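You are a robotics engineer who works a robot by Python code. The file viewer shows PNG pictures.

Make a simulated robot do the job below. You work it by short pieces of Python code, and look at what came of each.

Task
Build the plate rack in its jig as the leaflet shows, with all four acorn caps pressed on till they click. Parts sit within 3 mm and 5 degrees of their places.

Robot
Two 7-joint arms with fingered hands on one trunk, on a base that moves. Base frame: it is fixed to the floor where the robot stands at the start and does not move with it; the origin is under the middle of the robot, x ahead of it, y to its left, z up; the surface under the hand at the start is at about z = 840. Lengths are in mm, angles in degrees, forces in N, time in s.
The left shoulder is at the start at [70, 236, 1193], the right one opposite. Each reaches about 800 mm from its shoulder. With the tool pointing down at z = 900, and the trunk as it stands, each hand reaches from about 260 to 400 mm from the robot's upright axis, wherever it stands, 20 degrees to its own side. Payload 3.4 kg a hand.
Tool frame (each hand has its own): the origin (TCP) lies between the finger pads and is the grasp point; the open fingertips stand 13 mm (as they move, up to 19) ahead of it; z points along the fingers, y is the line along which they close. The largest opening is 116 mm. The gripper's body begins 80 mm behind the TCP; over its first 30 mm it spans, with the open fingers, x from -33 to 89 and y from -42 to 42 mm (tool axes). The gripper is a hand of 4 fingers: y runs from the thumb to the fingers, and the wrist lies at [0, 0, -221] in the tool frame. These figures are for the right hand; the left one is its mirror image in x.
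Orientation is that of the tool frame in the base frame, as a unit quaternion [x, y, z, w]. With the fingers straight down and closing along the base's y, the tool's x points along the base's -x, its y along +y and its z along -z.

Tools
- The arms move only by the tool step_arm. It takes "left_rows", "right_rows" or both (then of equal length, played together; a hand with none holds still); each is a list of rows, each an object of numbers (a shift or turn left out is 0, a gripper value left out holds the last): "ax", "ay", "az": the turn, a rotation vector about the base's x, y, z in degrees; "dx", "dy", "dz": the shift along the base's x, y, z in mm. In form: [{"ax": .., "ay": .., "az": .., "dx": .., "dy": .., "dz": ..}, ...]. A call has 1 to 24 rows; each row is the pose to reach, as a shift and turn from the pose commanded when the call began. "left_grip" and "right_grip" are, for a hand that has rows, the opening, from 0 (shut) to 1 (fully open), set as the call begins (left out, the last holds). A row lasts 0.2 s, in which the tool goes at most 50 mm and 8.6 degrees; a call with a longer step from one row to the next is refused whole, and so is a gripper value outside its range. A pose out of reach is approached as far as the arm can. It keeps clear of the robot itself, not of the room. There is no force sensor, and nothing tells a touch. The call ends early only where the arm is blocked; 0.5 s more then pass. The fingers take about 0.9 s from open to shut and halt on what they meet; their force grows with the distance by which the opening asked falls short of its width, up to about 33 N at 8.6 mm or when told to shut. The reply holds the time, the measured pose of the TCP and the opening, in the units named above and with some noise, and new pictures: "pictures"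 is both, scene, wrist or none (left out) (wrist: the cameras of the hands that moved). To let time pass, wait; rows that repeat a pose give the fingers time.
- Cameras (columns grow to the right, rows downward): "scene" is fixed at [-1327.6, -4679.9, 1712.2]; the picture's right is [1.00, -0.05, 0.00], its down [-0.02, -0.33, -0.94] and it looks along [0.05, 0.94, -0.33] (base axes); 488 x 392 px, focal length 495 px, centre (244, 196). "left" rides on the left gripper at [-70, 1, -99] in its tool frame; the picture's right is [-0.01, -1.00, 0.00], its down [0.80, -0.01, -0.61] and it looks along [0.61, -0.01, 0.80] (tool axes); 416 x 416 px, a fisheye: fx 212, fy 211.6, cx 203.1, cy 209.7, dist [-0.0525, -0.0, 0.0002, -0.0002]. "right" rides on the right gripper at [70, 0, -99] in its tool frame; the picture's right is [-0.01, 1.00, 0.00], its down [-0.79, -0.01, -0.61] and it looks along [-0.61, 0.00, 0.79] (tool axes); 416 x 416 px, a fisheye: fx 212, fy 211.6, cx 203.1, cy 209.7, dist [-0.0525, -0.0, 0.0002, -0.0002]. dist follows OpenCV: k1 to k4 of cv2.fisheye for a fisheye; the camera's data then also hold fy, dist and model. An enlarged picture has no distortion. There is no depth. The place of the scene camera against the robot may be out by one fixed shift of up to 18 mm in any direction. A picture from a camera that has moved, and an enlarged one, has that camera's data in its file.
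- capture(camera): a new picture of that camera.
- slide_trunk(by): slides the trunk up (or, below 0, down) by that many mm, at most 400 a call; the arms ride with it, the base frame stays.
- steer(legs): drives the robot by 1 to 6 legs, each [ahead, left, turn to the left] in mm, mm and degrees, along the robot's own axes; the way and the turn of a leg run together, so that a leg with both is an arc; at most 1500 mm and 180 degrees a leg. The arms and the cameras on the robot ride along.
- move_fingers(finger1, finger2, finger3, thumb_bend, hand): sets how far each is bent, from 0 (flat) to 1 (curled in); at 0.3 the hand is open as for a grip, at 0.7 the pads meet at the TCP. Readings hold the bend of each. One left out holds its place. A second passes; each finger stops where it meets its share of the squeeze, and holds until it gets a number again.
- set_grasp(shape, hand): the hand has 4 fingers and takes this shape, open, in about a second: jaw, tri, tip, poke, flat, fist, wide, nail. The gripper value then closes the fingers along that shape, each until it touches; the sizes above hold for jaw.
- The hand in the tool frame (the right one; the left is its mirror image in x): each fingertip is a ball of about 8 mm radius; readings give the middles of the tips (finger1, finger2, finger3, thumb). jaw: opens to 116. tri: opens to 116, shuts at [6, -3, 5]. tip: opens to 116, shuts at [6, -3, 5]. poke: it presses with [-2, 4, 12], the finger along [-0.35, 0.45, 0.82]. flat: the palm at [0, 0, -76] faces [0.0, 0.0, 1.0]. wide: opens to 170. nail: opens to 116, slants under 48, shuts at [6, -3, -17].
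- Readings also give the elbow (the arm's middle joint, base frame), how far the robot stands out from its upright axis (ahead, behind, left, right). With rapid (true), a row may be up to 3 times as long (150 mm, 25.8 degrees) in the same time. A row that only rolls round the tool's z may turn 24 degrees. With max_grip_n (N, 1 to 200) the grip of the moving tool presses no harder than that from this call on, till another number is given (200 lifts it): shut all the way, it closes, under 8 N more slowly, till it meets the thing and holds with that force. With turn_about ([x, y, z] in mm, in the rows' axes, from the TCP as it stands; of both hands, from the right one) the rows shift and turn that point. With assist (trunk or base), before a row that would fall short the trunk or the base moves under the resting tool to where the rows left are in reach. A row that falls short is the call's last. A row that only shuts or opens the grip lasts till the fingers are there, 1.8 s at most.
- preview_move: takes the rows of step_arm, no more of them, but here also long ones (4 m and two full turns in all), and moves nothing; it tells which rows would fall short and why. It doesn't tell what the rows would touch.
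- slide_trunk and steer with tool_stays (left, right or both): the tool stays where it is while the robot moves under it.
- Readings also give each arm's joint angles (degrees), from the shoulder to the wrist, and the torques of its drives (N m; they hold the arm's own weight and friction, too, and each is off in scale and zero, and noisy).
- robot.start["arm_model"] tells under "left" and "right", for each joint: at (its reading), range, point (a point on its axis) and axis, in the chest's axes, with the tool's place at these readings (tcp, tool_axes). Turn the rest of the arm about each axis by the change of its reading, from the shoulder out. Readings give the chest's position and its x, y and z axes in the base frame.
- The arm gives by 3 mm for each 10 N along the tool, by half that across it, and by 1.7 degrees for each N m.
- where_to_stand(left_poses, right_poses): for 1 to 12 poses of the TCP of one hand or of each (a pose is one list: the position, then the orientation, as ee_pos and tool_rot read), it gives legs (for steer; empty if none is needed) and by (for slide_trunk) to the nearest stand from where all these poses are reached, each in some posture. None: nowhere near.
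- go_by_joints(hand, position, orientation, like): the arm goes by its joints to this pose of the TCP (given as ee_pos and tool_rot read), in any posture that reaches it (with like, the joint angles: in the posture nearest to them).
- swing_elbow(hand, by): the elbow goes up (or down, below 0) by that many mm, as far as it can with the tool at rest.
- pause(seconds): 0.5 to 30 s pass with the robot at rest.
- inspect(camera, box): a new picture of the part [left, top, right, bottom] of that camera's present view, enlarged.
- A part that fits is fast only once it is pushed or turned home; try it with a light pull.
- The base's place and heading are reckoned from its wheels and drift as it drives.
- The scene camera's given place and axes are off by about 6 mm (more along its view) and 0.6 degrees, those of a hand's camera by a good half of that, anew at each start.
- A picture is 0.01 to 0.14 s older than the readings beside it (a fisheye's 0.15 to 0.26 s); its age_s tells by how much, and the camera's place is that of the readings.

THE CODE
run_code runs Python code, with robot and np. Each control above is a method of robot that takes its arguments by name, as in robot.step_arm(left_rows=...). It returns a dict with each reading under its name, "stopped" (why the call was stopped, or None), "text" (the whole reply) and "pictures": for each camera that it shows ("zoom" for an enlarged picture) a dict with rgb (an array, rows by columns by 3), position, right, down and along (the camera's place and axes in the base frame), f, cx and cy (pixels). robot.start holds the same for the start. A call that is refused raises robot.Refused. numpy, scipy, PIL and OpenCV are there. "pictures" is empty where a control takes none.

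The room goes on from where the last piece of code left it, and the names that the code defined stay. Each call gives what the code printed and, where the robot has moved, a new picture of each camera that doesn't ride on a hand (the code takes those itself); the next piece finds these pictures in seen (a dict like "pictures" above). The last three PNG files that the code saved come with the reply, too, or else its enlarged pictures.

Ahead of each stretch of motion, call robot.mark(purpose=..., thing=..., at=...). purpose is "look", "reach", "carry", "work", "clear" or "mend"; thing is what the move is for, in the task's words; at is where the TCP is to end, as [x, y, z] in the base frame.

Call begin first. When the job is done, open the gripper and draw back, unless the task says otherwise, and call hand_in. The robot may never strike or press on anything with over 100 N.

Request:
begin()

```text
The code runs in /workdir/runs/start0.
time_s: 0.0
left_ee_pos: [453.6, -74.7, 1107.4]
left_tool_rot: [0.0, 1.0, 0.001, -0.001]
left_gripper_width: 115.9
left_shape: jaw
left_bend: [0.3, 0.3, 0.3, 0.3]
left_fingertips: [[-18.4, 66.0, 5.5], [19.6, 65.8, 4.8], [19.4, -65.8, 4.6], [-19.1, -66.3, 4.7]]
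left_joint angles: [106.3, -1.2, -85.4, 68.7, -76.2, 99.6, -18.3]
left_joint torques: [11.92, 1.04, 5.42, -0.37, 0.01, -0.04, -0.07]
left_elbow: [332.9, 201.1, 1272.7]
right_ee_pos: [349.3, -402.1, 1130.1]
right_tool_rot: [0.0, 1.0, 0.0, 0.0]
right_gripper_width: 115.8
right_shape: jaw
right_bend: [0.3, 0.3, 0.3, 0.3]
right_fingertips: [[18.9, 66.7, 5.3], [-19.4, 66.9, 5.3], [-18.4, -65.4, 5.0], [19.0, -65.7, 5.2]]
right_joint angles: [21.4, 103.5, 1.5, 115.2, -68.0, 105.0, 115.7]
right_joint torques: [5.31, 8.11, 5.57, -1.95, 0.04, 0.06, 0.05]
right_elbow: [72.6, -503.2, 1262.1]
trunk travel left (down, up): [-700.0, 240.0]
robot x, y, heading: [-0.9, -0.8, -0.4]
stands out: [550.0, 263.0, 288.0, 574.0]
chest position: [2.9, -2.0, 1193.7]
chest axes: [[1.0, 0.0, -0.0023], [0.0, 1.0, 0.0018], [0.0023, -0.0018, 1.0]]
at 0 s; pictures: scene
```

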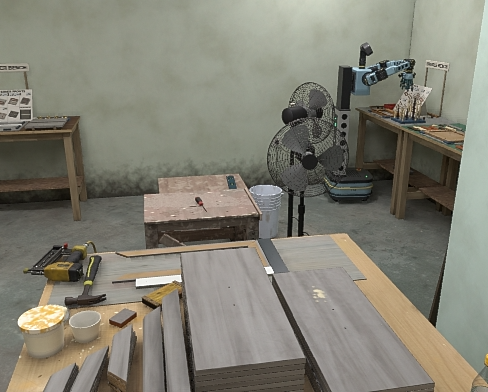

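```python
from PIL import Image
import cv2, json
print(robot.start.keys())
def sv(p,name,scale=1):
    im=Image.fromarray(p['rgb'])
    if scale!=1: im=im.resize((int(im.width*scale),int(im.height*scale)),Image.LANCZOS)
    im.save(name)
L=robot.capture(camera='left')['pictures']; R=robot.capture(camera='right')['pictures']
print(L.keys(), {k:v for k,v in L['left'].items() if k!='rgb'})
sv(L['left'],'l.png',2); sv(R['right'],'r.png',2)
z=robot.inspect(camera='scene',box=[370,50,470,150])['pictures']
print({k:v for k,v in z['zoom'].items() if k!='rgb'}, z['zoom']['rgb'].shape)
sv(z['zoom'],'z.png',2)
print(robot.start['arm_model'])
```

```text
dict_keys(['stopped', 'text', 'time_s', 'left_ee_pos', 'left_tool_rot', 'left_gripper_width', 'left_shape', 'left_bend', 'left_fingertips', 'left_joint angles', 'left_joint torques', 'left_elbow', 'right_ee_pos', 'right_tool_rot', 'right_gripper_width', 'right_shape', 'right_bend', 'right_fingertips', 'right_joint angles', 'right_joint torques', 'right_elbow', 'trunk travel left (down, up)', 'robot x, y, heading', 'stands out', 'chest position', 'chest axes', 'pictures', 'arm_model'])
dict_keys(['left']) {'position': array([ 525. ,  -74.3, 1207.1]), 'right': array([ 0.0089, -1.    , -0.0034]), 'down': array([-0.795 , -0.0091,  0.6065]), 'along': array([-0.6066, -0.0027, -0.795 ]), 'f': 212.0, 'cx': 203.1, 'cy': 209.7, 'fy': 211.6, 'dist': array([-0.0525, -0.    ,  0.0002, -0.0002]), 'model': 'fisheye', 'age_s': 0.207}
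{'position': array([-1327.6, -4679.9,  1712.2]), 'right': array([ 0.9986, -0.0521,  0.    ]), 'down': array([-0.0173, -0.3314, -0.9433]), 'along': array([ 0.0491,  0.942 , -0.3319]), 'f': 1941.3, 'cx': -445.9, 'cy': 572.3, 'age_s': 0.095} (392, 488, 3)
{'left': {'at': [106.29, -1.17, -85.43, 68.67, -76.23, 99.61, -18.34], 'range': [[-66.0, 170.0], [-23.0, 147.0], [-147.0, 147.0], [2.0, 144.0], [-164.0, 164.0], [-115.0, 115.0], [-172.0, 172.0]], 'point': [[67.2, 171.3, -0.1], [67.2, 238.2, -0.2], [145.9, 236.6, 23.0], [328.3, 204.2, 79.2], [384.5, 123.2, 102.5], [448.4, -69.8, 137.7], [448.6, -70.0, 82.7]], 'axis': [[0.0, -1.0, 0.0018], [-0.2827, 0.0017, 0.9592], [-0.959, 0.0199, -0.2827], [0.2802, -0.0814, -0.9565], [-0.3096, 0.9355, -0.1703], [0.9492, 0.3147, 0.0026], [-0.0035, 0.0025, 1.0]], 'slides': [False, False, False, False, False, False, False], 'tcp': [449.1, -70.4, -83.7], 'tool_axes': [[-1.0, 0.0, -0.0035], [0.0, 1.0, -0.0025], [0.0035, -0.0025, -1.0]]}, 'right': {'at': [21.42, 103.54, 1.52, 115.2, -68.03, 104.99, 115.69], 'range': [[-66.0, 170.0], [-23.0, 147.0], [-147.0, 147.0], [2.0, 144.0], [-164.0, 164.0], [-115.0, 115.0], [-172.0, 172.0]], 'point': [[67.2, -167.0, 0.5], [67.2, -233.9, 0.7], [60.2, -313.7, 18.7], [70.1, -499.5, 71.9], [163.5, -483.9, 107.7], [343.0, -397.2, 161.4], [343.2, -397.4, 106.4]], 'axis': [[0.0, -1.0, 0.0018], [-0.9301, -0.0007, -0.3674], [-0.086, -0.9718, 0.2195], [-0.3816, 0.2356, 0.8938], [0.8694, 0.4199, 0.2605], [-0.4339, 0.9009, -0.0042], [0.0036, -0.003, -1.0]], 'slides': [False, False, False, False, False, False, False], 'tcp': [343.8, -397.9, -60.0], 'tool_axes': [[-1.0, -0.0004, -0.0036], [-0.0004, 1.0, -0.003], [0.0036, -0.003, -1.0]]}}
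at 0 s; pictures: l.png, r.png, z.png
```

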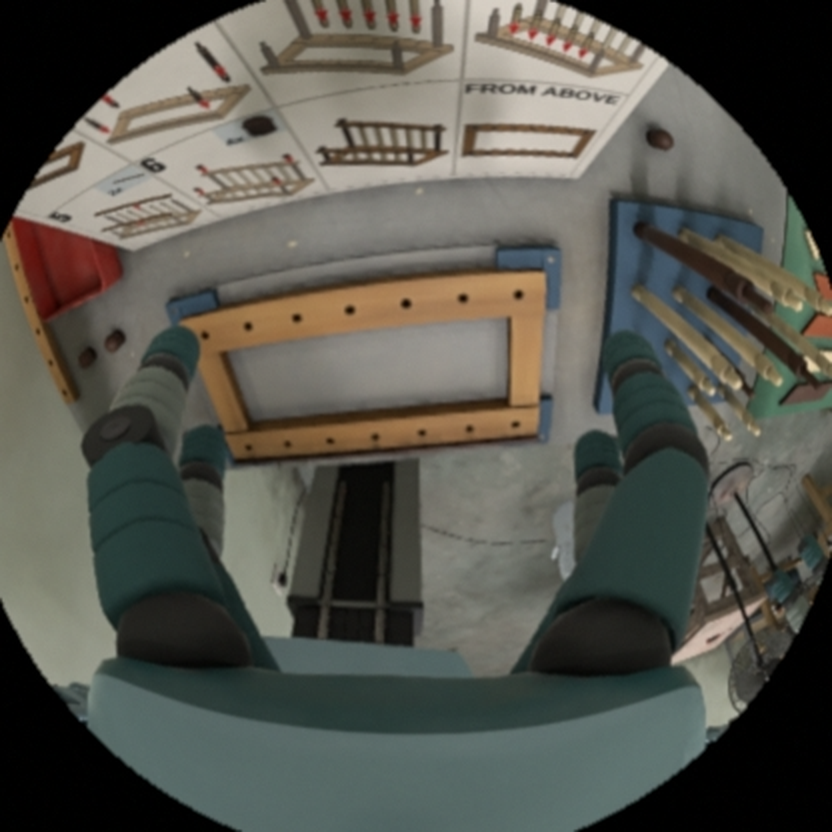

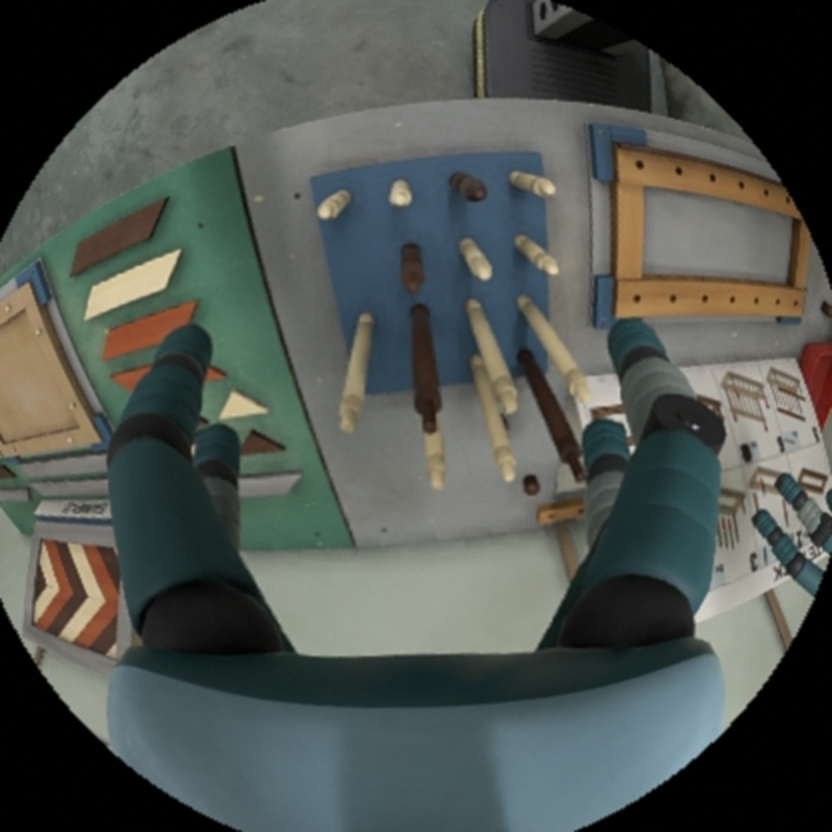

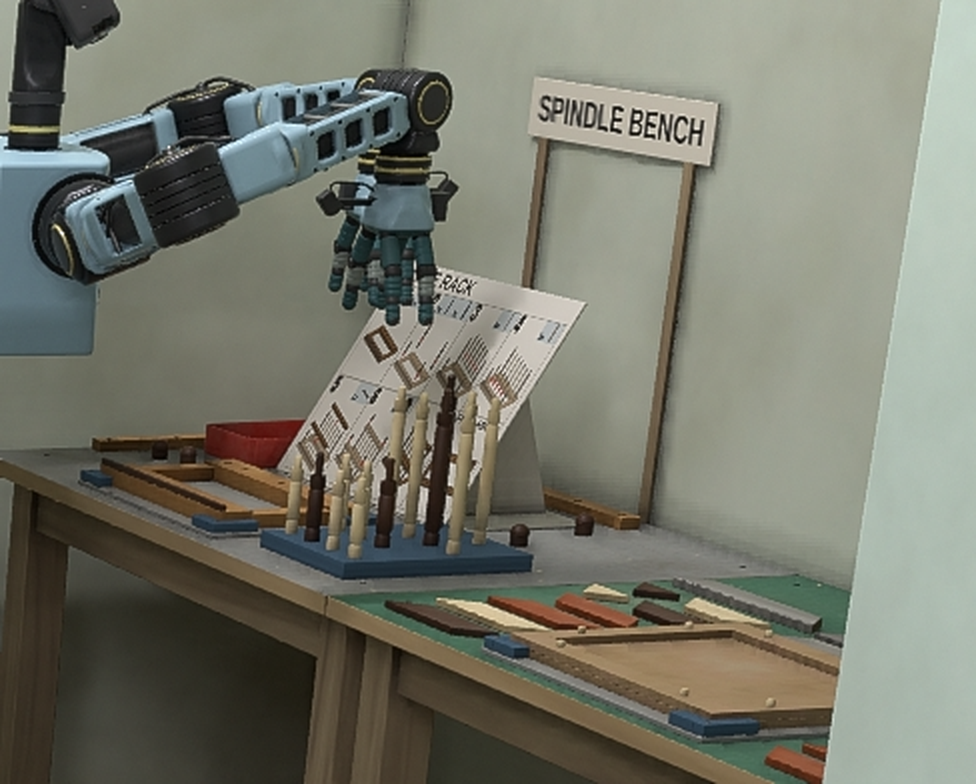

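```python
def zoom(cam,box,name,scale=2):
    z=robot.inspect(camera=cam,box=list(map(int,box)))['pictures']['zoom']
    sv(z,name,scale); return z
z1=zoom('left',[20,10,170,130],'a.png')
z2=zoom('left',[130,0,340,110],'b.png')
z3=zoom('right',[290,170,416,320],'c.png')
print(z1['rgb'].shape)
```

```text
(416, 416, 3)
at 0 s; pictures: a.png, b.png, c.png
```

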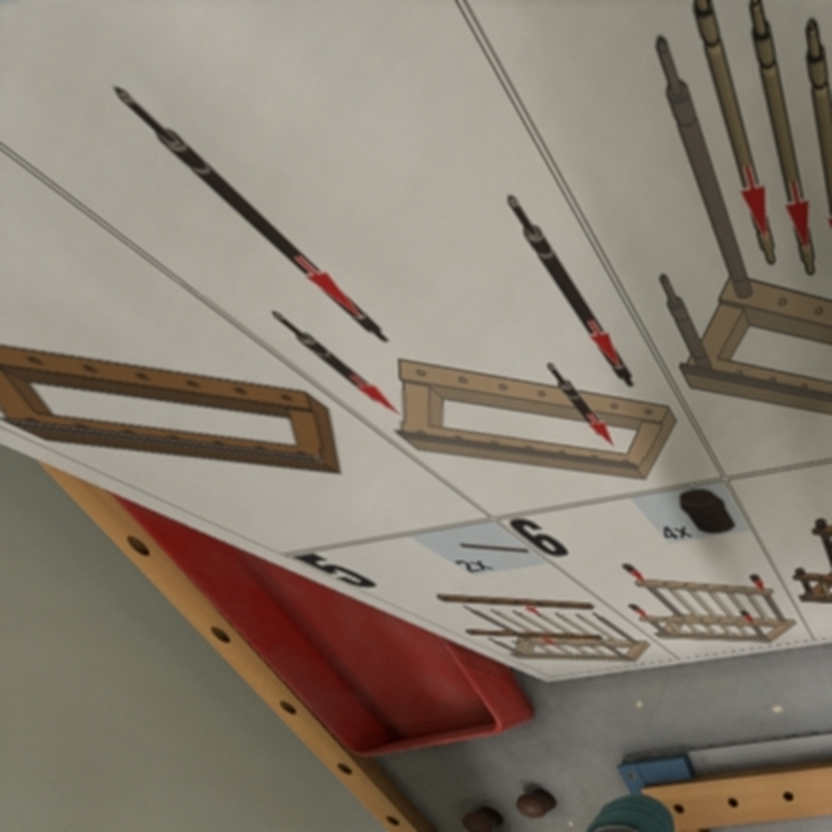

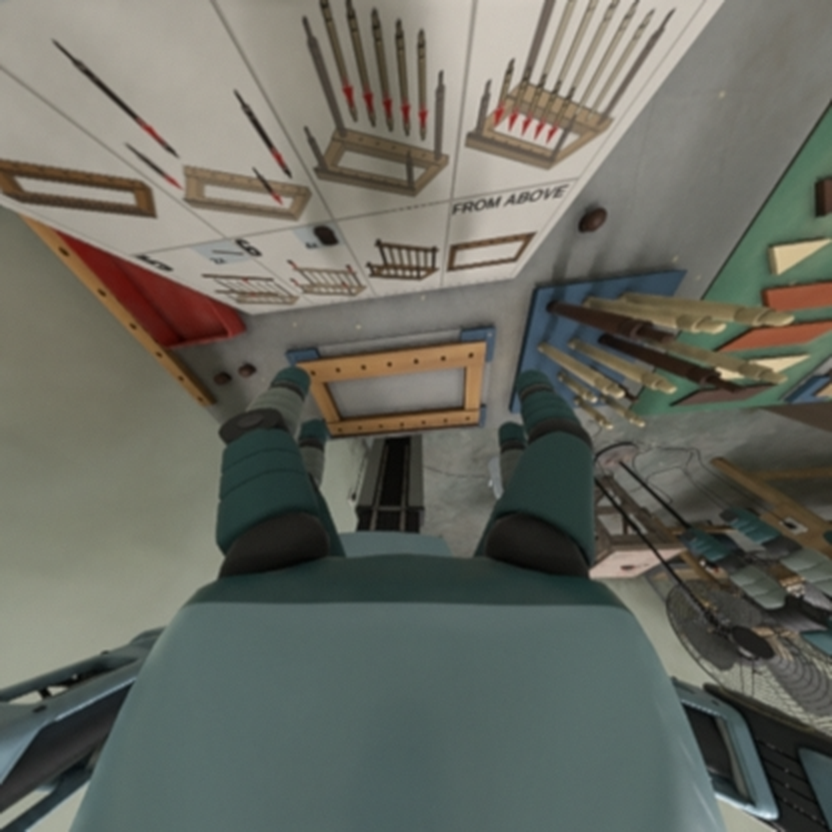

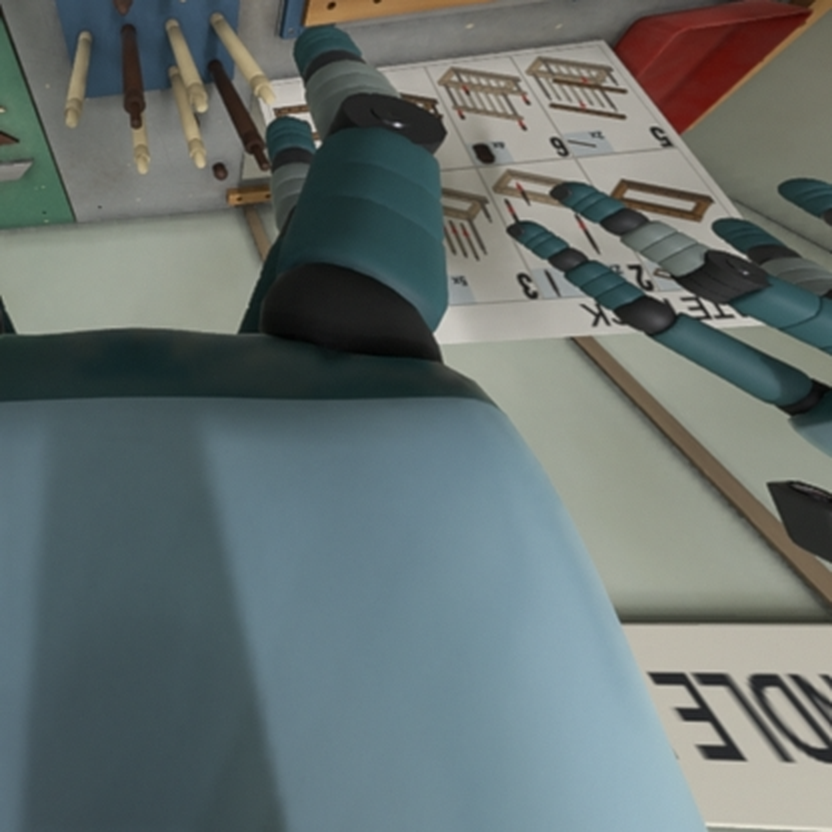

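```python
for z in (z1,z2,z3): print({k:v for k,v in z.items() if k!='rgb'})
z4=zoom('scene',[395,80,435,120],'a.png')
z5=zoom('right',[335,180,405,250],'b.png')
z6=zoom('right',[335,235,405,305],'c.png')
for z in (z4,z5,z6): print({k:v for k,v in z.items() if k!='rgb'})
```

```text
{'position': array([ 525. ,  -74.3, 1207.1]), 'right': array([ 0.0089, -1.    , -0.0034]), 'down': array([-0.795 , -0.0091,  0.6065]), 'along': array([-0.6066, -0.0027, -0.795 ]), 'f': 210.3, 'cx': 450.9, 'cy': 450.9, 'age_s': 0.207}
{'position': array([ 525. ,  -74.3, 1207.1]), 'right': array([ 0.0089, -1.    , -0.0034]), 'down': array([-0.795 , -0.0091,  0.6065]), 'along': array([-0.6066, -0.0027, -0.795 ]), 'f': 97.0, 'cx': 207.8, 'cy': 207.8, 'age_s': 0.207}
{'position': array([ 279.9, -403.3, 1228.9]), 'right': array([0.009 , 1.    , 0.0015]), 'down': array([ 0.7957, -0.008 ,  0.6057]), 'along': array([ 0.6056, -0.0042, -0.7957]), 'f': 166.7, 'cx': 58.4, 'cy': 58.4, 'age_s': 0.17}
{'position': array([-1327.6, -4679.9,  1712.2]), 'right': array([ 0.9986, -0.0521,  0.    ]), 'down': array([-0.0173, -0.3314, -0.9433]), 'along': array([ 0.0491,  0.942 , -0.3319]), 'f': 4853.3, 'cx': -1431.8, 'cy': 1136.8, 'age_s': 0.095}
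{'position': array([ 279.9, -403.3, 1228.9]), 'right': array([0.009 , 1.    , 0.0015]), 'down': array([ 0.7957, -0.008 ,  0.6057]), 'along': array([ 0.6056, -0.0042, -0.7957]), 'f': 468.2, 'cx': -345.5, 'cy': 187.0, 'age_s': 0.17}
{'position': array([ 279.9, -403.3, 1228.9]), 'right': array([0.009 , 1.    , 0.0015]), 'down': array([ 0.7957, -0.008 ,  0.6057]), 'along': array([ 0.6056, -0.0042, -0.7957]), 'f': 207.8, 'cx': -29.8, 'cy': -29.8, 'age_s': 0.17}
at 0 s; pictures: a.png, b.png, c.png
```

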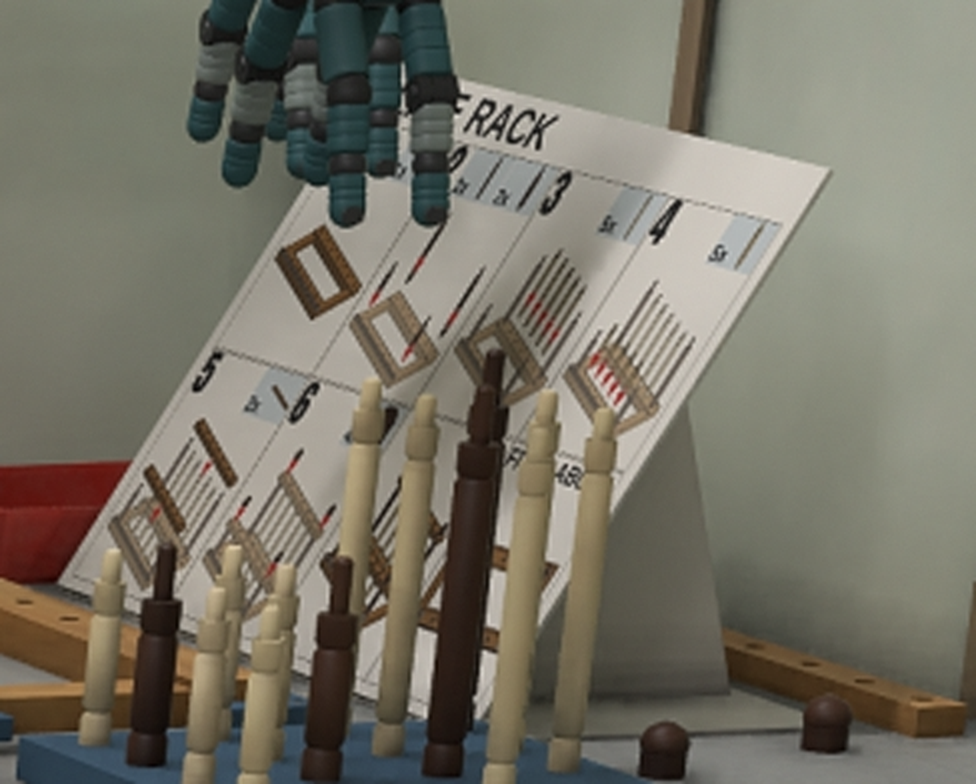

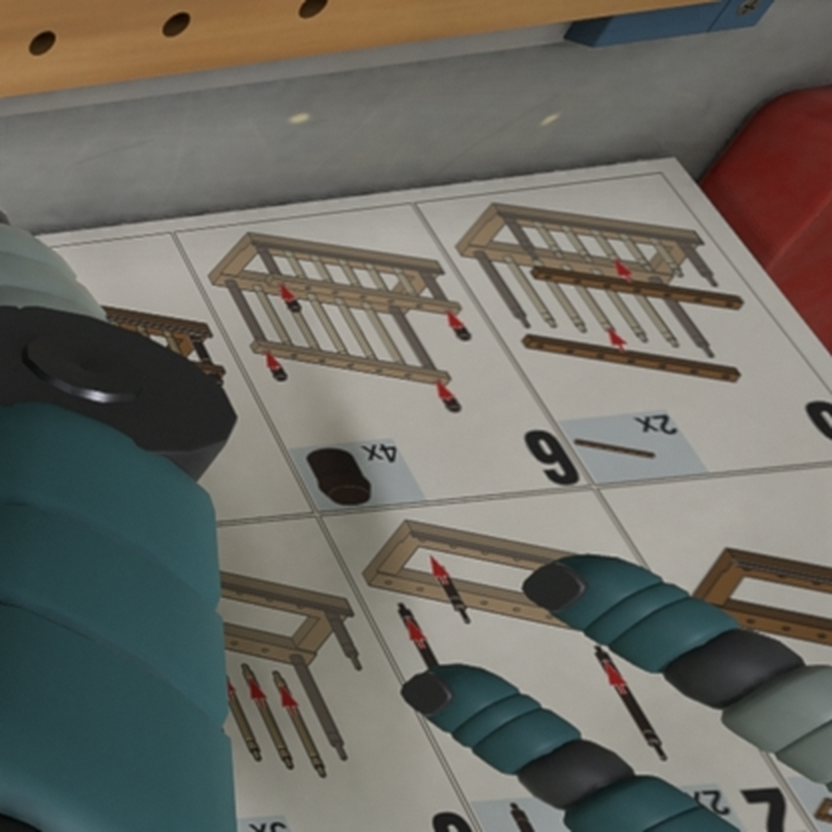

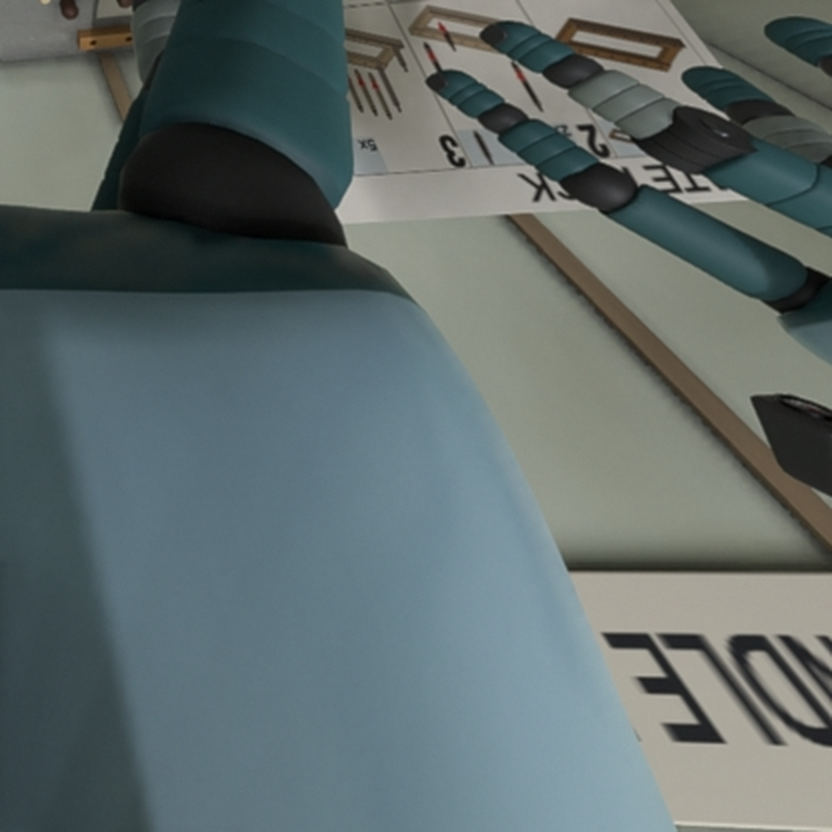

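```python
from scipy.spatial.transform import Rotation as Rot
from scipy.optimize import least_squares
def cam_R(c):
    Rm=np.array([c['right'],c['down'],c['along']],float)
    u,s,vt=np.linalg.svd(Rm); return u@vt
def proj(c,X):
    X=np.asarray(X,float); p=(X-np.asarray(c['position']))@cam_R(c).T
    if c.get('model')=='fisheye':
        r=np.hypot(p[...,0],p[...,1]); th=np.arctan2(r,p[...,2]); k=c['dist']
        td=th*(1+k[0]*th**2+k[1]*th**4+k[2]*th**6+k[3]*th**8); s=td/np.maximum(r,1e-9)
        return np.stack([c['cx']+c['f']*s*p[...,0],c['cy']+c['fy']*s*p[...,1]],-1)
    return np.stack([c['cx']+c['f']*p[...,0]/p[...,2],c['cy']+c['f']*p[...,1]/p[...,2]],-1)
def ray(c,uv):
    uv=np.asarray(uv,float)
    if c.get('model')=='fisheye':
        x=(uv[...,0]-c['cx'])/c['f']; y=(uv[...,1]-c['cy'])/c['fy']; td=np.hypot(x,y); k=c['dist']; th=td.copy()
        for i in range(20): th=td/(1+k[0]*th**2+k[1]*th**4+k[2]*th**6+k[3]*th**8)
        s=np.sin(th)/np.maximum(td,1e-9); d=np.stack([x*s,y*s,np.cos(th)],-1)
    else:
        d=np.stack([(uv[...,0]-c['cx'])/c['f'],(uv[...,1]-c['cy'])/c['f'],np.ones(uv.shape[:-1])],-1); d/=np.linalg.norm(d,axis=-1,keepdims=True)
    return d@cam_R(c)
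def onz(c,uv,z):
    d=ray(c,uv); p=np.asarray(c['position']); t=(z-p[2])/d[...,2]; return p+d*t[...,None]
def tri(obs):
    A=np.zeros((3,3)); b=np.zeros(3)
    for c,uv in obs:
        d=ray(c,uv); M=np.eye(3)-np.outer(d,d); A+=M; b+=M@np.asarray(c['position'])
    X=np.linalg.solve(A,b)
    return X,[round(float(np.linalg.norm(np.cross(X-np.asarray(c['position']),ray(c,uv)))),2) for c,uv in obs]
np.set_printoptions(precision=2,suppress=True,linewidth=160)
L0=L['left']; R0=R['right']
s1=zoom('scene',[392,96,426,126],'a.png')
r1=zoom('right',[150,65,310,255],'b.png')
l1=zoom('left',[75,100,295,245],'c.png')
for z in (s1,r1,l1): print({k:v for k,v in z.items() if k!='rgb'})
```

```text
{'position': array([-1327.6, -4679.9,  1712.2]), 'right': array([ 1.  , -0.05,  0.  ]), 'down': array([-0.02, -0.33, -0.94]), 'along': array([ 0.05,  0.94, -0.33]), 'f': 6471.1, 'cx': -1912.0, 'cy': 1306.7, 'age_s': 0.095}
{'position': array([ 279.9, -403.3, 1228.9]), 'right': array([0.01, 1.  , 0.  ]), 'down': array([ 0.8 , -0.01,  0.61]), 'along': array([ 0.61, -0.  , -0.8 ]), 'f': 338.6, 'cx': 138.9, 'cy': 333.4, 'age_s': 0.17}
{'position': array([ 525. ,  -74.3, 1207.1]), 'right': array([ 0.01, -1.  , -0.  ]), 'down': array([-0.8 , -0.01,  0.61]), 'along': array([-0.61, -0.  , -0.8 ]), 'f': 306.9, 'cx': 252.3, 'cy': 285.7, 'age_s': 0.207}
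at 0 s; pictures: a.png, b.png, c.png
```

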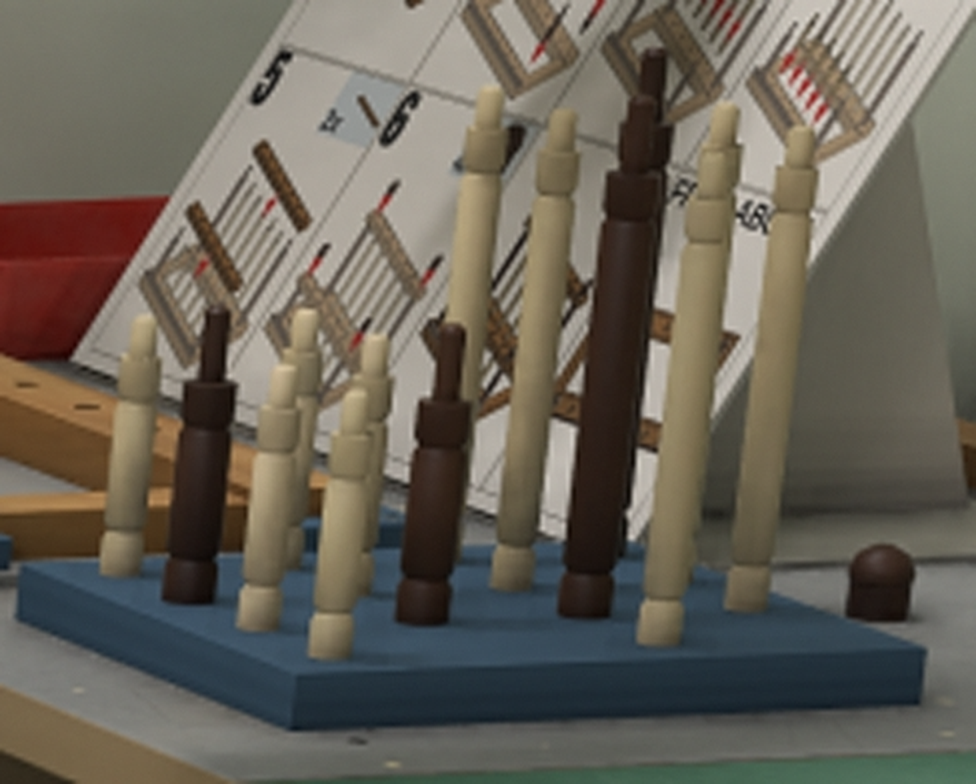

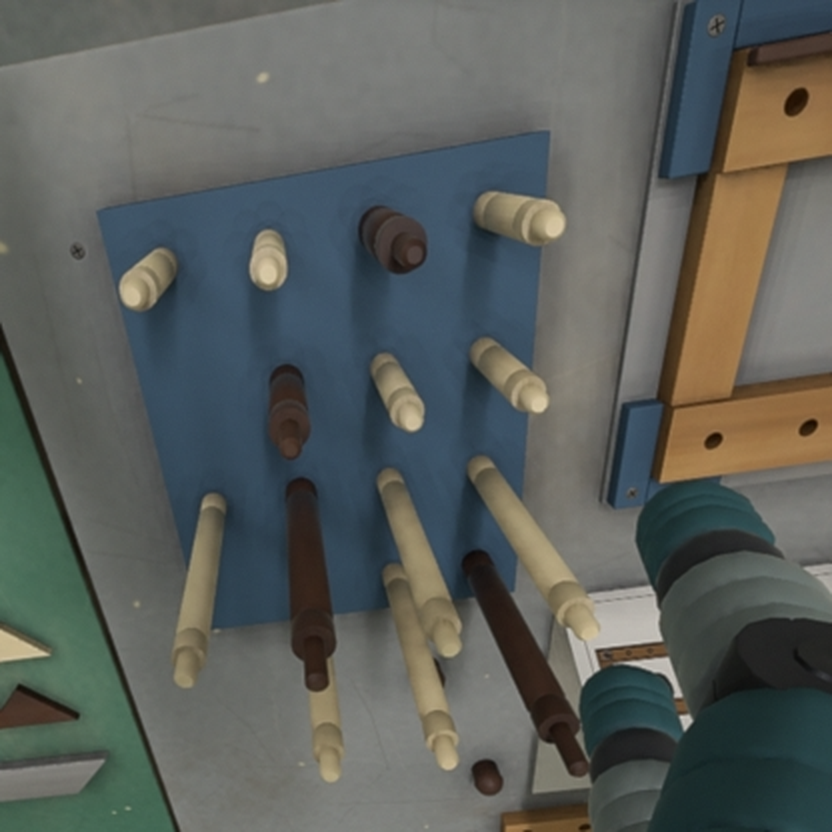

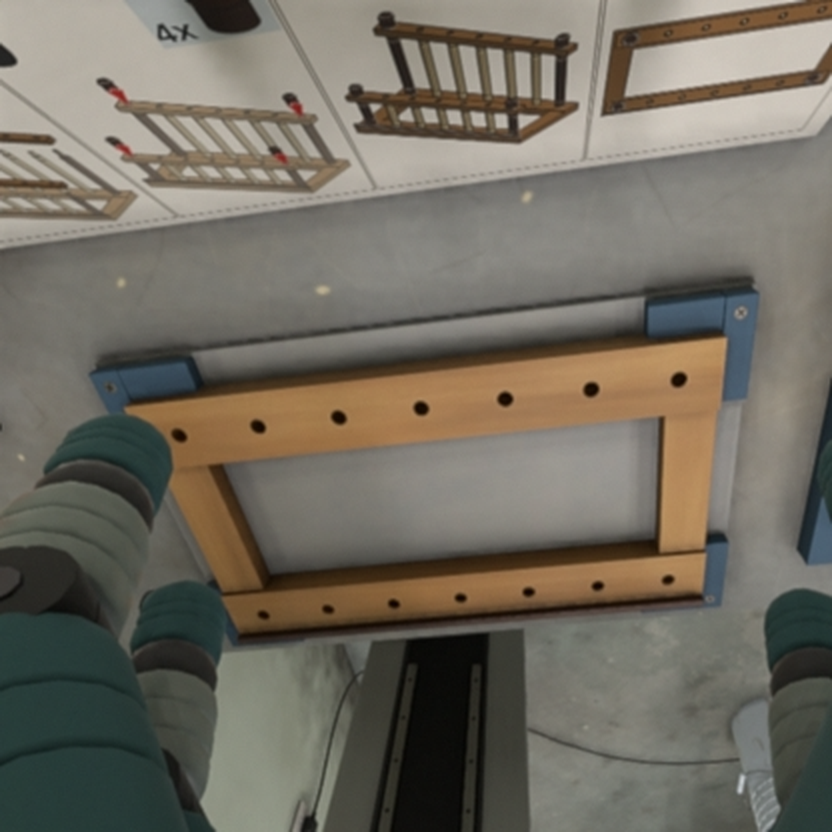

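```python
def cur(cam): return robot.capture(camera=cam)['pictures'][cam]
def zbox(cam,uv,h):
    W,H=(488,392) if cam=='scene' else (416,416)
    b=[uv[0]-h,uv[1]-h,uv[0]+h,uv[1]+h]
    b=[int(round(max(0,b[0]))),int(round(max(0,b[1]))),int(round(min(W,b[2]))),int(round(min(H,b[3])))]
    return robot.inspect(camera=cam,box=b)['pictures']['zoom']
def tile(zs,name,cols=2,scale=1):
    ims=[z['rgb'] if isinstance(z,dict) else z for z in zs]
    h=max(i.shape[0] for i in ims); w=max(i.shape[1] for i in ims); rows=(len(ims)+cols-1)//cols
    T=np.zeros((rows*h,cols*w,3),np.uint8)
    for k,i in enumerate(ims): T[(k//cols)*h:(k//cols)*h+i.shape[0],(k%cols)*w:(k%cols)*w+i.shape[1]]=i
    if scale!=1: T=cv2.resize(T,None,fx=scale,fy=scale,interpolation=cv2.INTER_CUBIC)
    Image.fromarray(T).save(name)
def darkblobs(z,amin=10,amax=3000,thr=0.5):
    g=z['rgb'].astype(float); r=g[...,0]
    bg=cv2.medianBlur(z['rgb'][...,0].copy(),61).astype(float)
    bgb=cv2.medianBlur(z['rgb'][...,2].copy(),61).astype(float)
    m=((r<bg*thr)&(bg>bgb*1.5)).astype(np.uint8)
    n,lab,st,ce=cv2.connectedComponentsWithStats(m)
    out=[]
    for i in range(1,n):
        a=st[i,4]; w,h=st[i,2],st[i,3]
        if amin<a<amax and a>0.55*w*h and max(w,h)<2.8*min(w,h): out.append((ce[i],a))
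    return out
zl=[zbox('left',(240,148),35),zbox('left',(240,214),35),zbox('left',(135,162),35),zbox('left',(145,220),35)]
zr=[zbox('right',(335,88),35),zbox('right',(335,150),35),zbox('right',(380,98),35),zbox('right',(380,150),35)]
tile(zl,'a.png'); tile(zr,'b.png')
for z in zl+zr:
    print(z['f'],[ (np.round(c,1).tolist(),a,np.round(onz(z,c,862),1).tolist()) for c,a in darkblobs(z)])
```

```text
1044.8 [([295.7, 221.6], np.int32(607), [400.6, -173.5, 862.0]), ([146.3, 238.2], np.int32(582), [394.4, -124.0, 862.0]), ([5.5, 254.6], np.int32(291), [388.1, -76.4, 862.0])]
1184.8 [([380.6, 104.2], np.int32(29), [297.2, -211.6, 862.0]), ([304.1, 196.8], np.int32(373), [255.9, -192.0, 862.0]), ([168.3, 208.8], np.int32(369), [249.7, -142.4, 862.0]), ([34.6, 220.3], np.int32(359), [243.6, -92.8, 862.0])]
991.0 [([103.2, 163.6], np.int32(187), [395.7, 92.4, 862.0]), ([303.8, 218.7], np.int32(467), [375.8, 24.2, 862.0]), ([173.7, 233.2], np.int32(448), [369.5, 73.5, 862.0]), ([46.0, 247.5], np.int32(421), [363.3, 122.8, 862.0])]
1108.5 [([337.4, 204.6], np.int32(290), [231.1, 6.0, 862.0]), ([218.6, 214.8], np.int32(269), [225.1, 55.4, 862.0]), ([101.8, 225.0], np.int32(258), [218.9, 104.8, 862.0])]
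250.4 [([263.4, 293.4], np.int32(60), [239.0, 5.3, 862.0]), ([213.0, 302.3], np.int32(54), [245.5, -42.6, 862.0]), ([163.9, 310.8], np.int32(53), [251.9, -90.9, 862.0]), ([116.4, 319.1], np.int32(49), [258.3, -138.9, 862.0]), ([70.0, 327.6], np.int32(41), [265.1, -187.2, 862.0]), ([70.0, 351.0], np.int32(11), [286.4, -177.6, 862.0])]
581.1 [([413.0, 207.7], np.int32(50), [382.1, 23.0, 862.0]), ([331.7, 216.6], np.int32(159), [386.9, -23.0, 862.0]), ([246.5, 228.5], np.int32(158), [393.5, -71.2, 862.0]), ([163.2, 240.1], np.int32(150), [400.1, -119.5, 862.0]), ([82.0, 251.2], np.int32(148), [406.6, -167.7, 862.0])]
249.5 [([263.7, 292.5], np.int32(56), [239.1, 5.3, 862.0]), ([213.6, 301.2], np.int32(56), [245.5, -42.7, 862.0]), ([164.9, 309.7], np.int32(55), [251.9, -90.8, 862.0]), ([117.4, 318.1], np.int32(52), [258.4, -139.0, 862.0]), ([71.1, 326.5], np.int32(42), [265.2, -187.2, 862.0])]
207.9 [([289.3, 243.4], np.int32(36), [238.8, 5.3, 862.0]), ([206.6, 258.0], np.int32(33), [251.8, -90.9, 862.0]), ([167.0, 265.0], np.int32(35), [258.4, -139.2, 862.0]), ([132.6, 371.5], np.int32(11), [399.3, -119.6, 862.0])]
at 0 s; pictures: a.png, b.png
```

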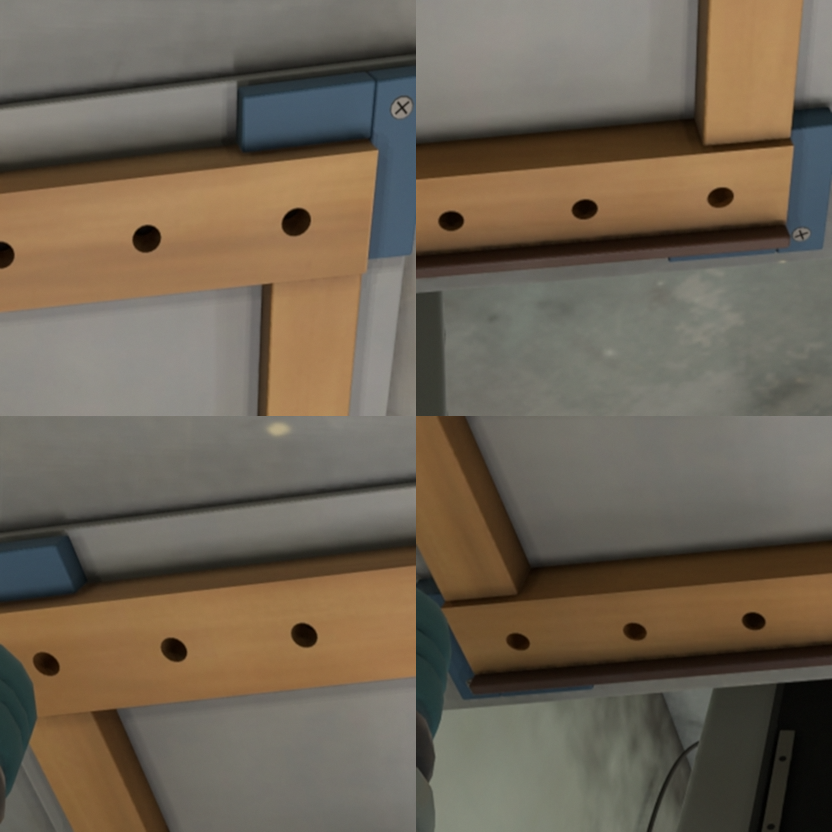

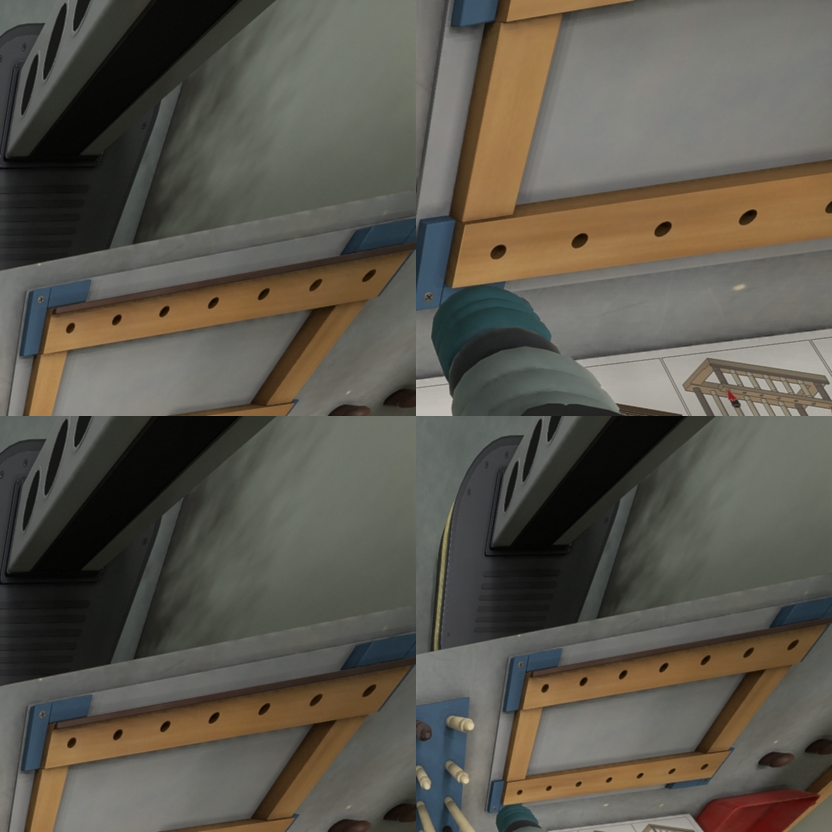

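```python
r=robot.capture(camera='right'); print(r.keys()); print(r['text'])
for i in range(4):
    c=cur('right'); print(np.array(c['position']).tolist(), np.array(c['along']).tolist())
print(robot.start['pictures'].keys())
zs=[zbox('left',(45,172),28),zbox('left',(25,150),45),zbox('left',(330,70),25),zbox('right',(275,248),25)]
tile(zs,'a.png',scale=1.2)
s2=zoom('scene',[374,96,412,126],'b.png')
s3=zoom('scene',[410,96,448,126],'c.png')
```

```text
dict_keys(['stopped', 'text', 'taken', 'pictures'])
taken
[279.9, -403.3, 1228.9] [0.6056, -0.0042, -0.7957]
[279.9, -403.3, 1228.9] [0.6056, -0.0042, -0.7957]
[279.9, -403.3, 1228.9] [0.6056, -0.0042, -0.7957]
[279.9, -403.3, 1228.9] [0.6056, -0.0042, -0.7957]
dict_keys(['scene', 'right', 'left'])
at 0 s; pictures: a.png, b.png, c.png
```

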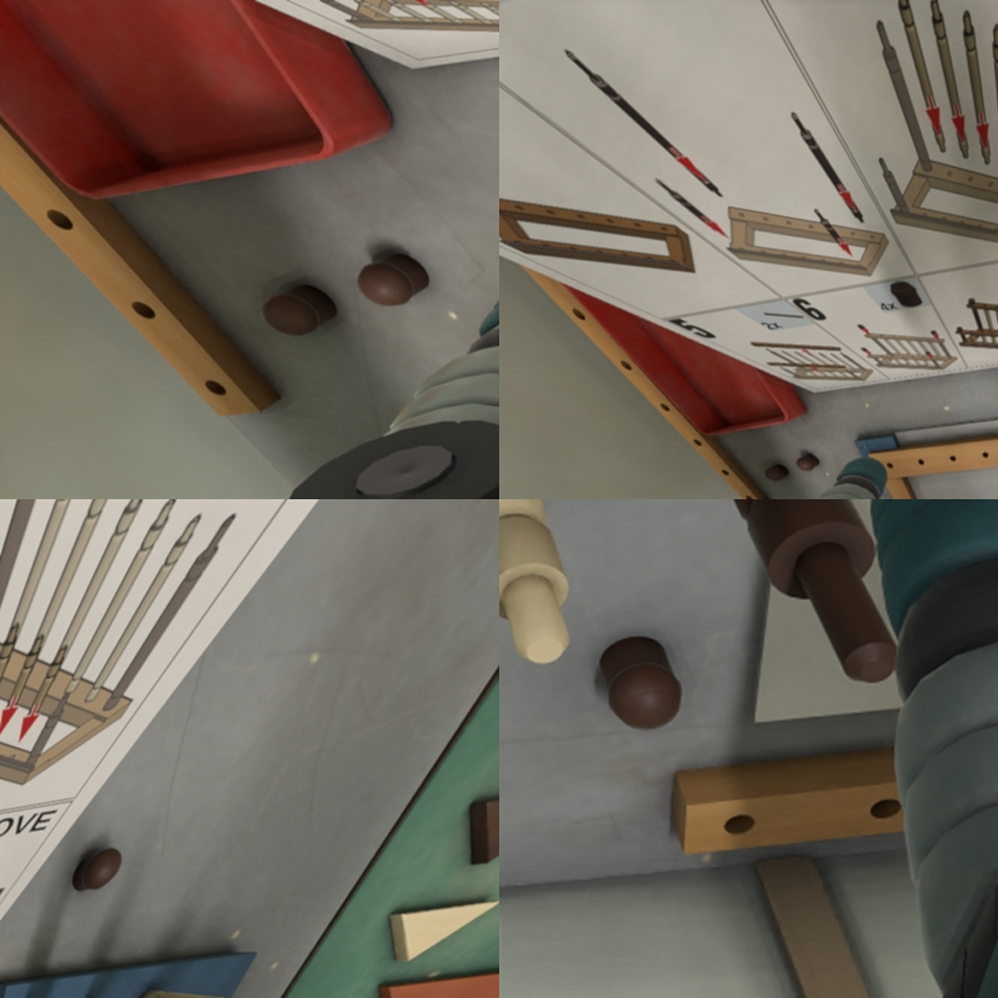

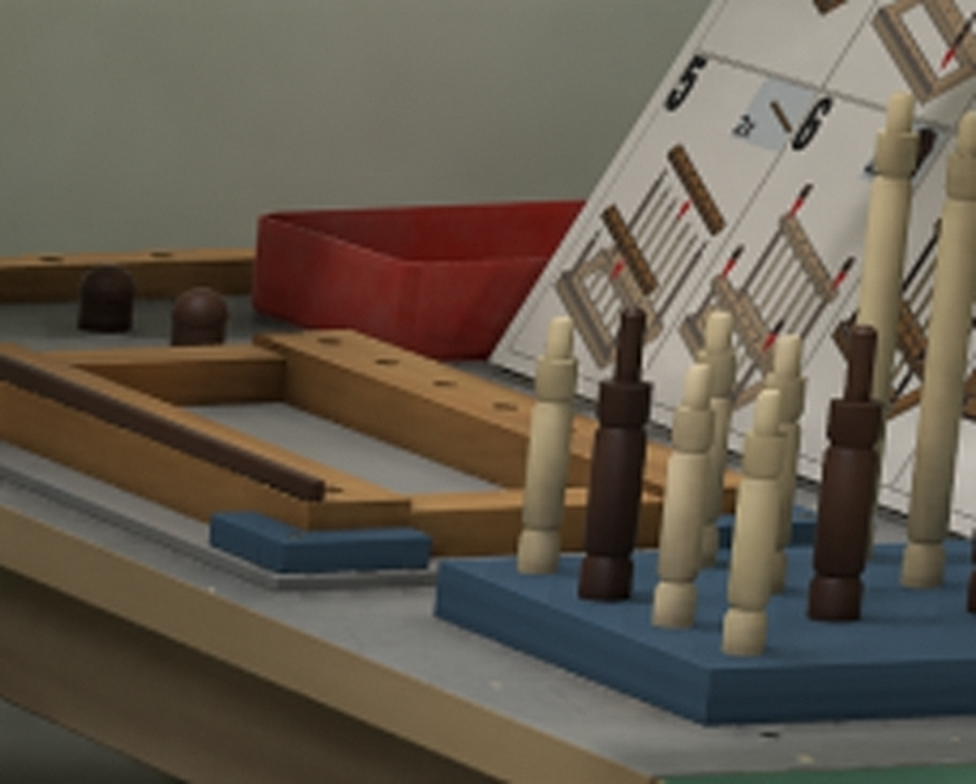

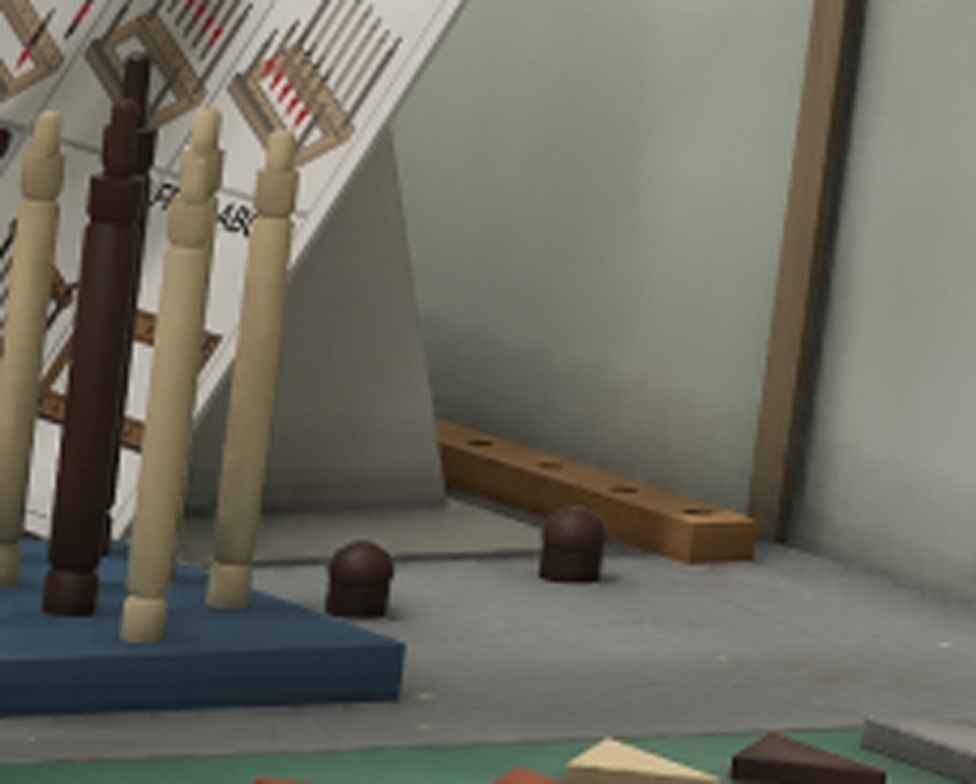

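```python
def tp(zs,k,u,v,scale=1.2,cols=2):
    return zs[k],(u/scale-416*(k%cols),v/scale-416*(k//cols))
for nm,(k,u,v,z) in dict(r1h1=(0,215,388,856),r1h2=(0,143,310,856),r1h3=(0,59,219,856),capL1=(0,288,313,858),capL2=(0,383,282,858),tray1=(0,90,190,890),tray2=(0,328,150,890),capR1=(2,100,868,858),capR2=(3,644,696,858),r2h1=(3,739,824,856),r2h2=(3,885,808,856),stand=(3,757,720,842),signpost=(3,757,862,840)).items():
    c,uv=tp(zs,k,u,v); print(nm,onz(c,uv,z))
# spindle bases in r1 (scale 2)
for nm,uv in dict(a1=(490,210),a2=(378,225),a3=(270,245),a4=(160,265),b1=(487,353),b2=(384,367),b3=(287,380),c1=(481,468),c2=(390,480),c3=(301,492),c4=(213,503),d1=(477,561),d2=(394,574),h1=(549,131),h2=(97,210),h3=(212,629),h4=(516,590)).items():
    print(nm,onz(r1,np.array(uv)/2,862))
# leaflet corners
print('leaflet bottom',onz(L0,(578/2,178/2),842),onz(L0,(135/2,252/2),842))
print(tri([(z4,(831/2,170/2)),(R0,(575/2,374/2))]))
print('table edge',onz(R0,(400/2,105/2),840),onz(R0,(600/2,102/2),840),onz(R0,(360/2,547/2),840),onz(R0,(530/2,530/2),840))
```

```text
r1h1 [297.05 387.9  856.  ]
r1h2 [345.65 393.58 856.  ]
r1h3 [394.31 399.27 856.  ]
capL1 [345.74 315.47 858.  ]
capL2 [363.81 256.05 858.  ]
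tray1 [419.84 329.91 890.  ]
tray2 [437.42 217.7  890.  ]
capR1 [ 576.04 -300.25  858.  ]
capR2 [ 678.94 -239.63  858.  ]
r2h1 [ 744.3  -195.23  856.  ]
r2h2 [ 736.49 -147.84  856.  ]
stand [ 708.12 -192.85  842.  ]
signpost [ 785.59 -175.26  840.  ]
a1 [ 301.76 -307.44  862.  ]
a2 [ 306.98 -357.39  862.  ]
a3 [ 314.29 -406.66  862.  ]
a4 [ 321.82 -458.37  862.  ]
b1 [ 361.64 -298.13  862.  ]
b2 [ 367.79 -349.44  862.  ]
b3 [ 373.63 -398.85  862.  ]
c1 [ 421.2  -290.87  862.  ]
c2 [ 427.66 -340.92  862.  ]
c3 [ 434.28 -390.93  862.  ]
c4 [ 440.44 -441.44  862.  ]
d1 [ 479.44 -283.25  862.  ]
d2 [ 487.96 -332.94  862.  ]
h1 [ 274.05 -287.39  862.  ]
h2 [ 300.16 -484.25  862.  ]
h3 [ 527.7  -447.94  862.  ]
h4 [ 500.14 -255.33  862.  ]
leaflet bottom [ 514.75 -223.71  842.  ] [457.93 202.31 842.  ]
(array([ 448.54, -369.67, 1128.07]), [99.61, 99.61])
table edge [ 234.54 -407.66  840.  ] [ 206.28 -221.91  840.  ] [ 828.64 -480.53  840.  ] [ 794.7  -214.53  840.  ]
at 0 s; pictures: none, as the robot has not moved
```

```python
robot.mark(purpose='reach',thing='long dark post',at=[434,-391,1030])
r=robot.set_grasp(shape='tri',hand='right')
print(r['text'])
R1=cur('right'); sv(R1,'a.png',2)
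zoom('scene',[395,68,425,95],'b.png')
```

```text
time_s: 0.9
left_ee_pos: [453.9, -74.9, 1107.8]
left_tool_rot: [0.0, 1.0, 0.001, -0.001]
left_gripper_width: 115.9
left_shape: jaw
left_bend: [0.3, 0.3, 0.3, 0.3]
left_fingertips: [[-18.4, 66.0, 5.5], [19.6, 65.8, 4.8], [19.4, -65.8, 4.6], [-19.1, -66.3, 4.7]]
left_joint angles: [106.3, -1.3, -85.4, 68.3, -76.2, 99.7, -18.5]
left_joint torques: [11.83, 0.95, 5.4, -0.33, 0.01, -0.05, -0.05]
left_elbow: [331.9, 203.2, 1272.0]
right_ee_pos: [348.9, -402.1, 1130.4]
right_tool_rot: [0.0, 1.0, 0.001, 0.0]
right_gripper_width: 115.8
right_shape: tri
right_bend: [0.3, 0.3, 0.3, 0.3]
right_fingertips: [[18.9, 66.7, 5.3], [-19.4, 66.9, 5.3], [-18.4, -65.4, 5.0], [19.0, -65.7, 5.2]]
right_joint angles: [21.5, 103.5, 1.5, 115.2, -67.9, 105.1, 115.7]
right_joint torques: [5.11, 8.28, 5.64, -1.77, 0.02, 0.04, 0.03]
right_elbow: [72.6, -503.2, 1262.1]
trunk travel left (down, up): [-700.0, 240.0]
robot x, y, heading: [-0.9, -0.8, -0.4]
stands out: [550.0, 263.0, 288.0, 574.0]
chest position: [2.9, -2.0, 1193.7]
chest axes: [[1.0, 0.0, -0.0023], [0.0, 1.0, 0.0018], [0.0023, -0.0018, 1.0]]
at 1 s; pictures: scene, a.png, b.png
```

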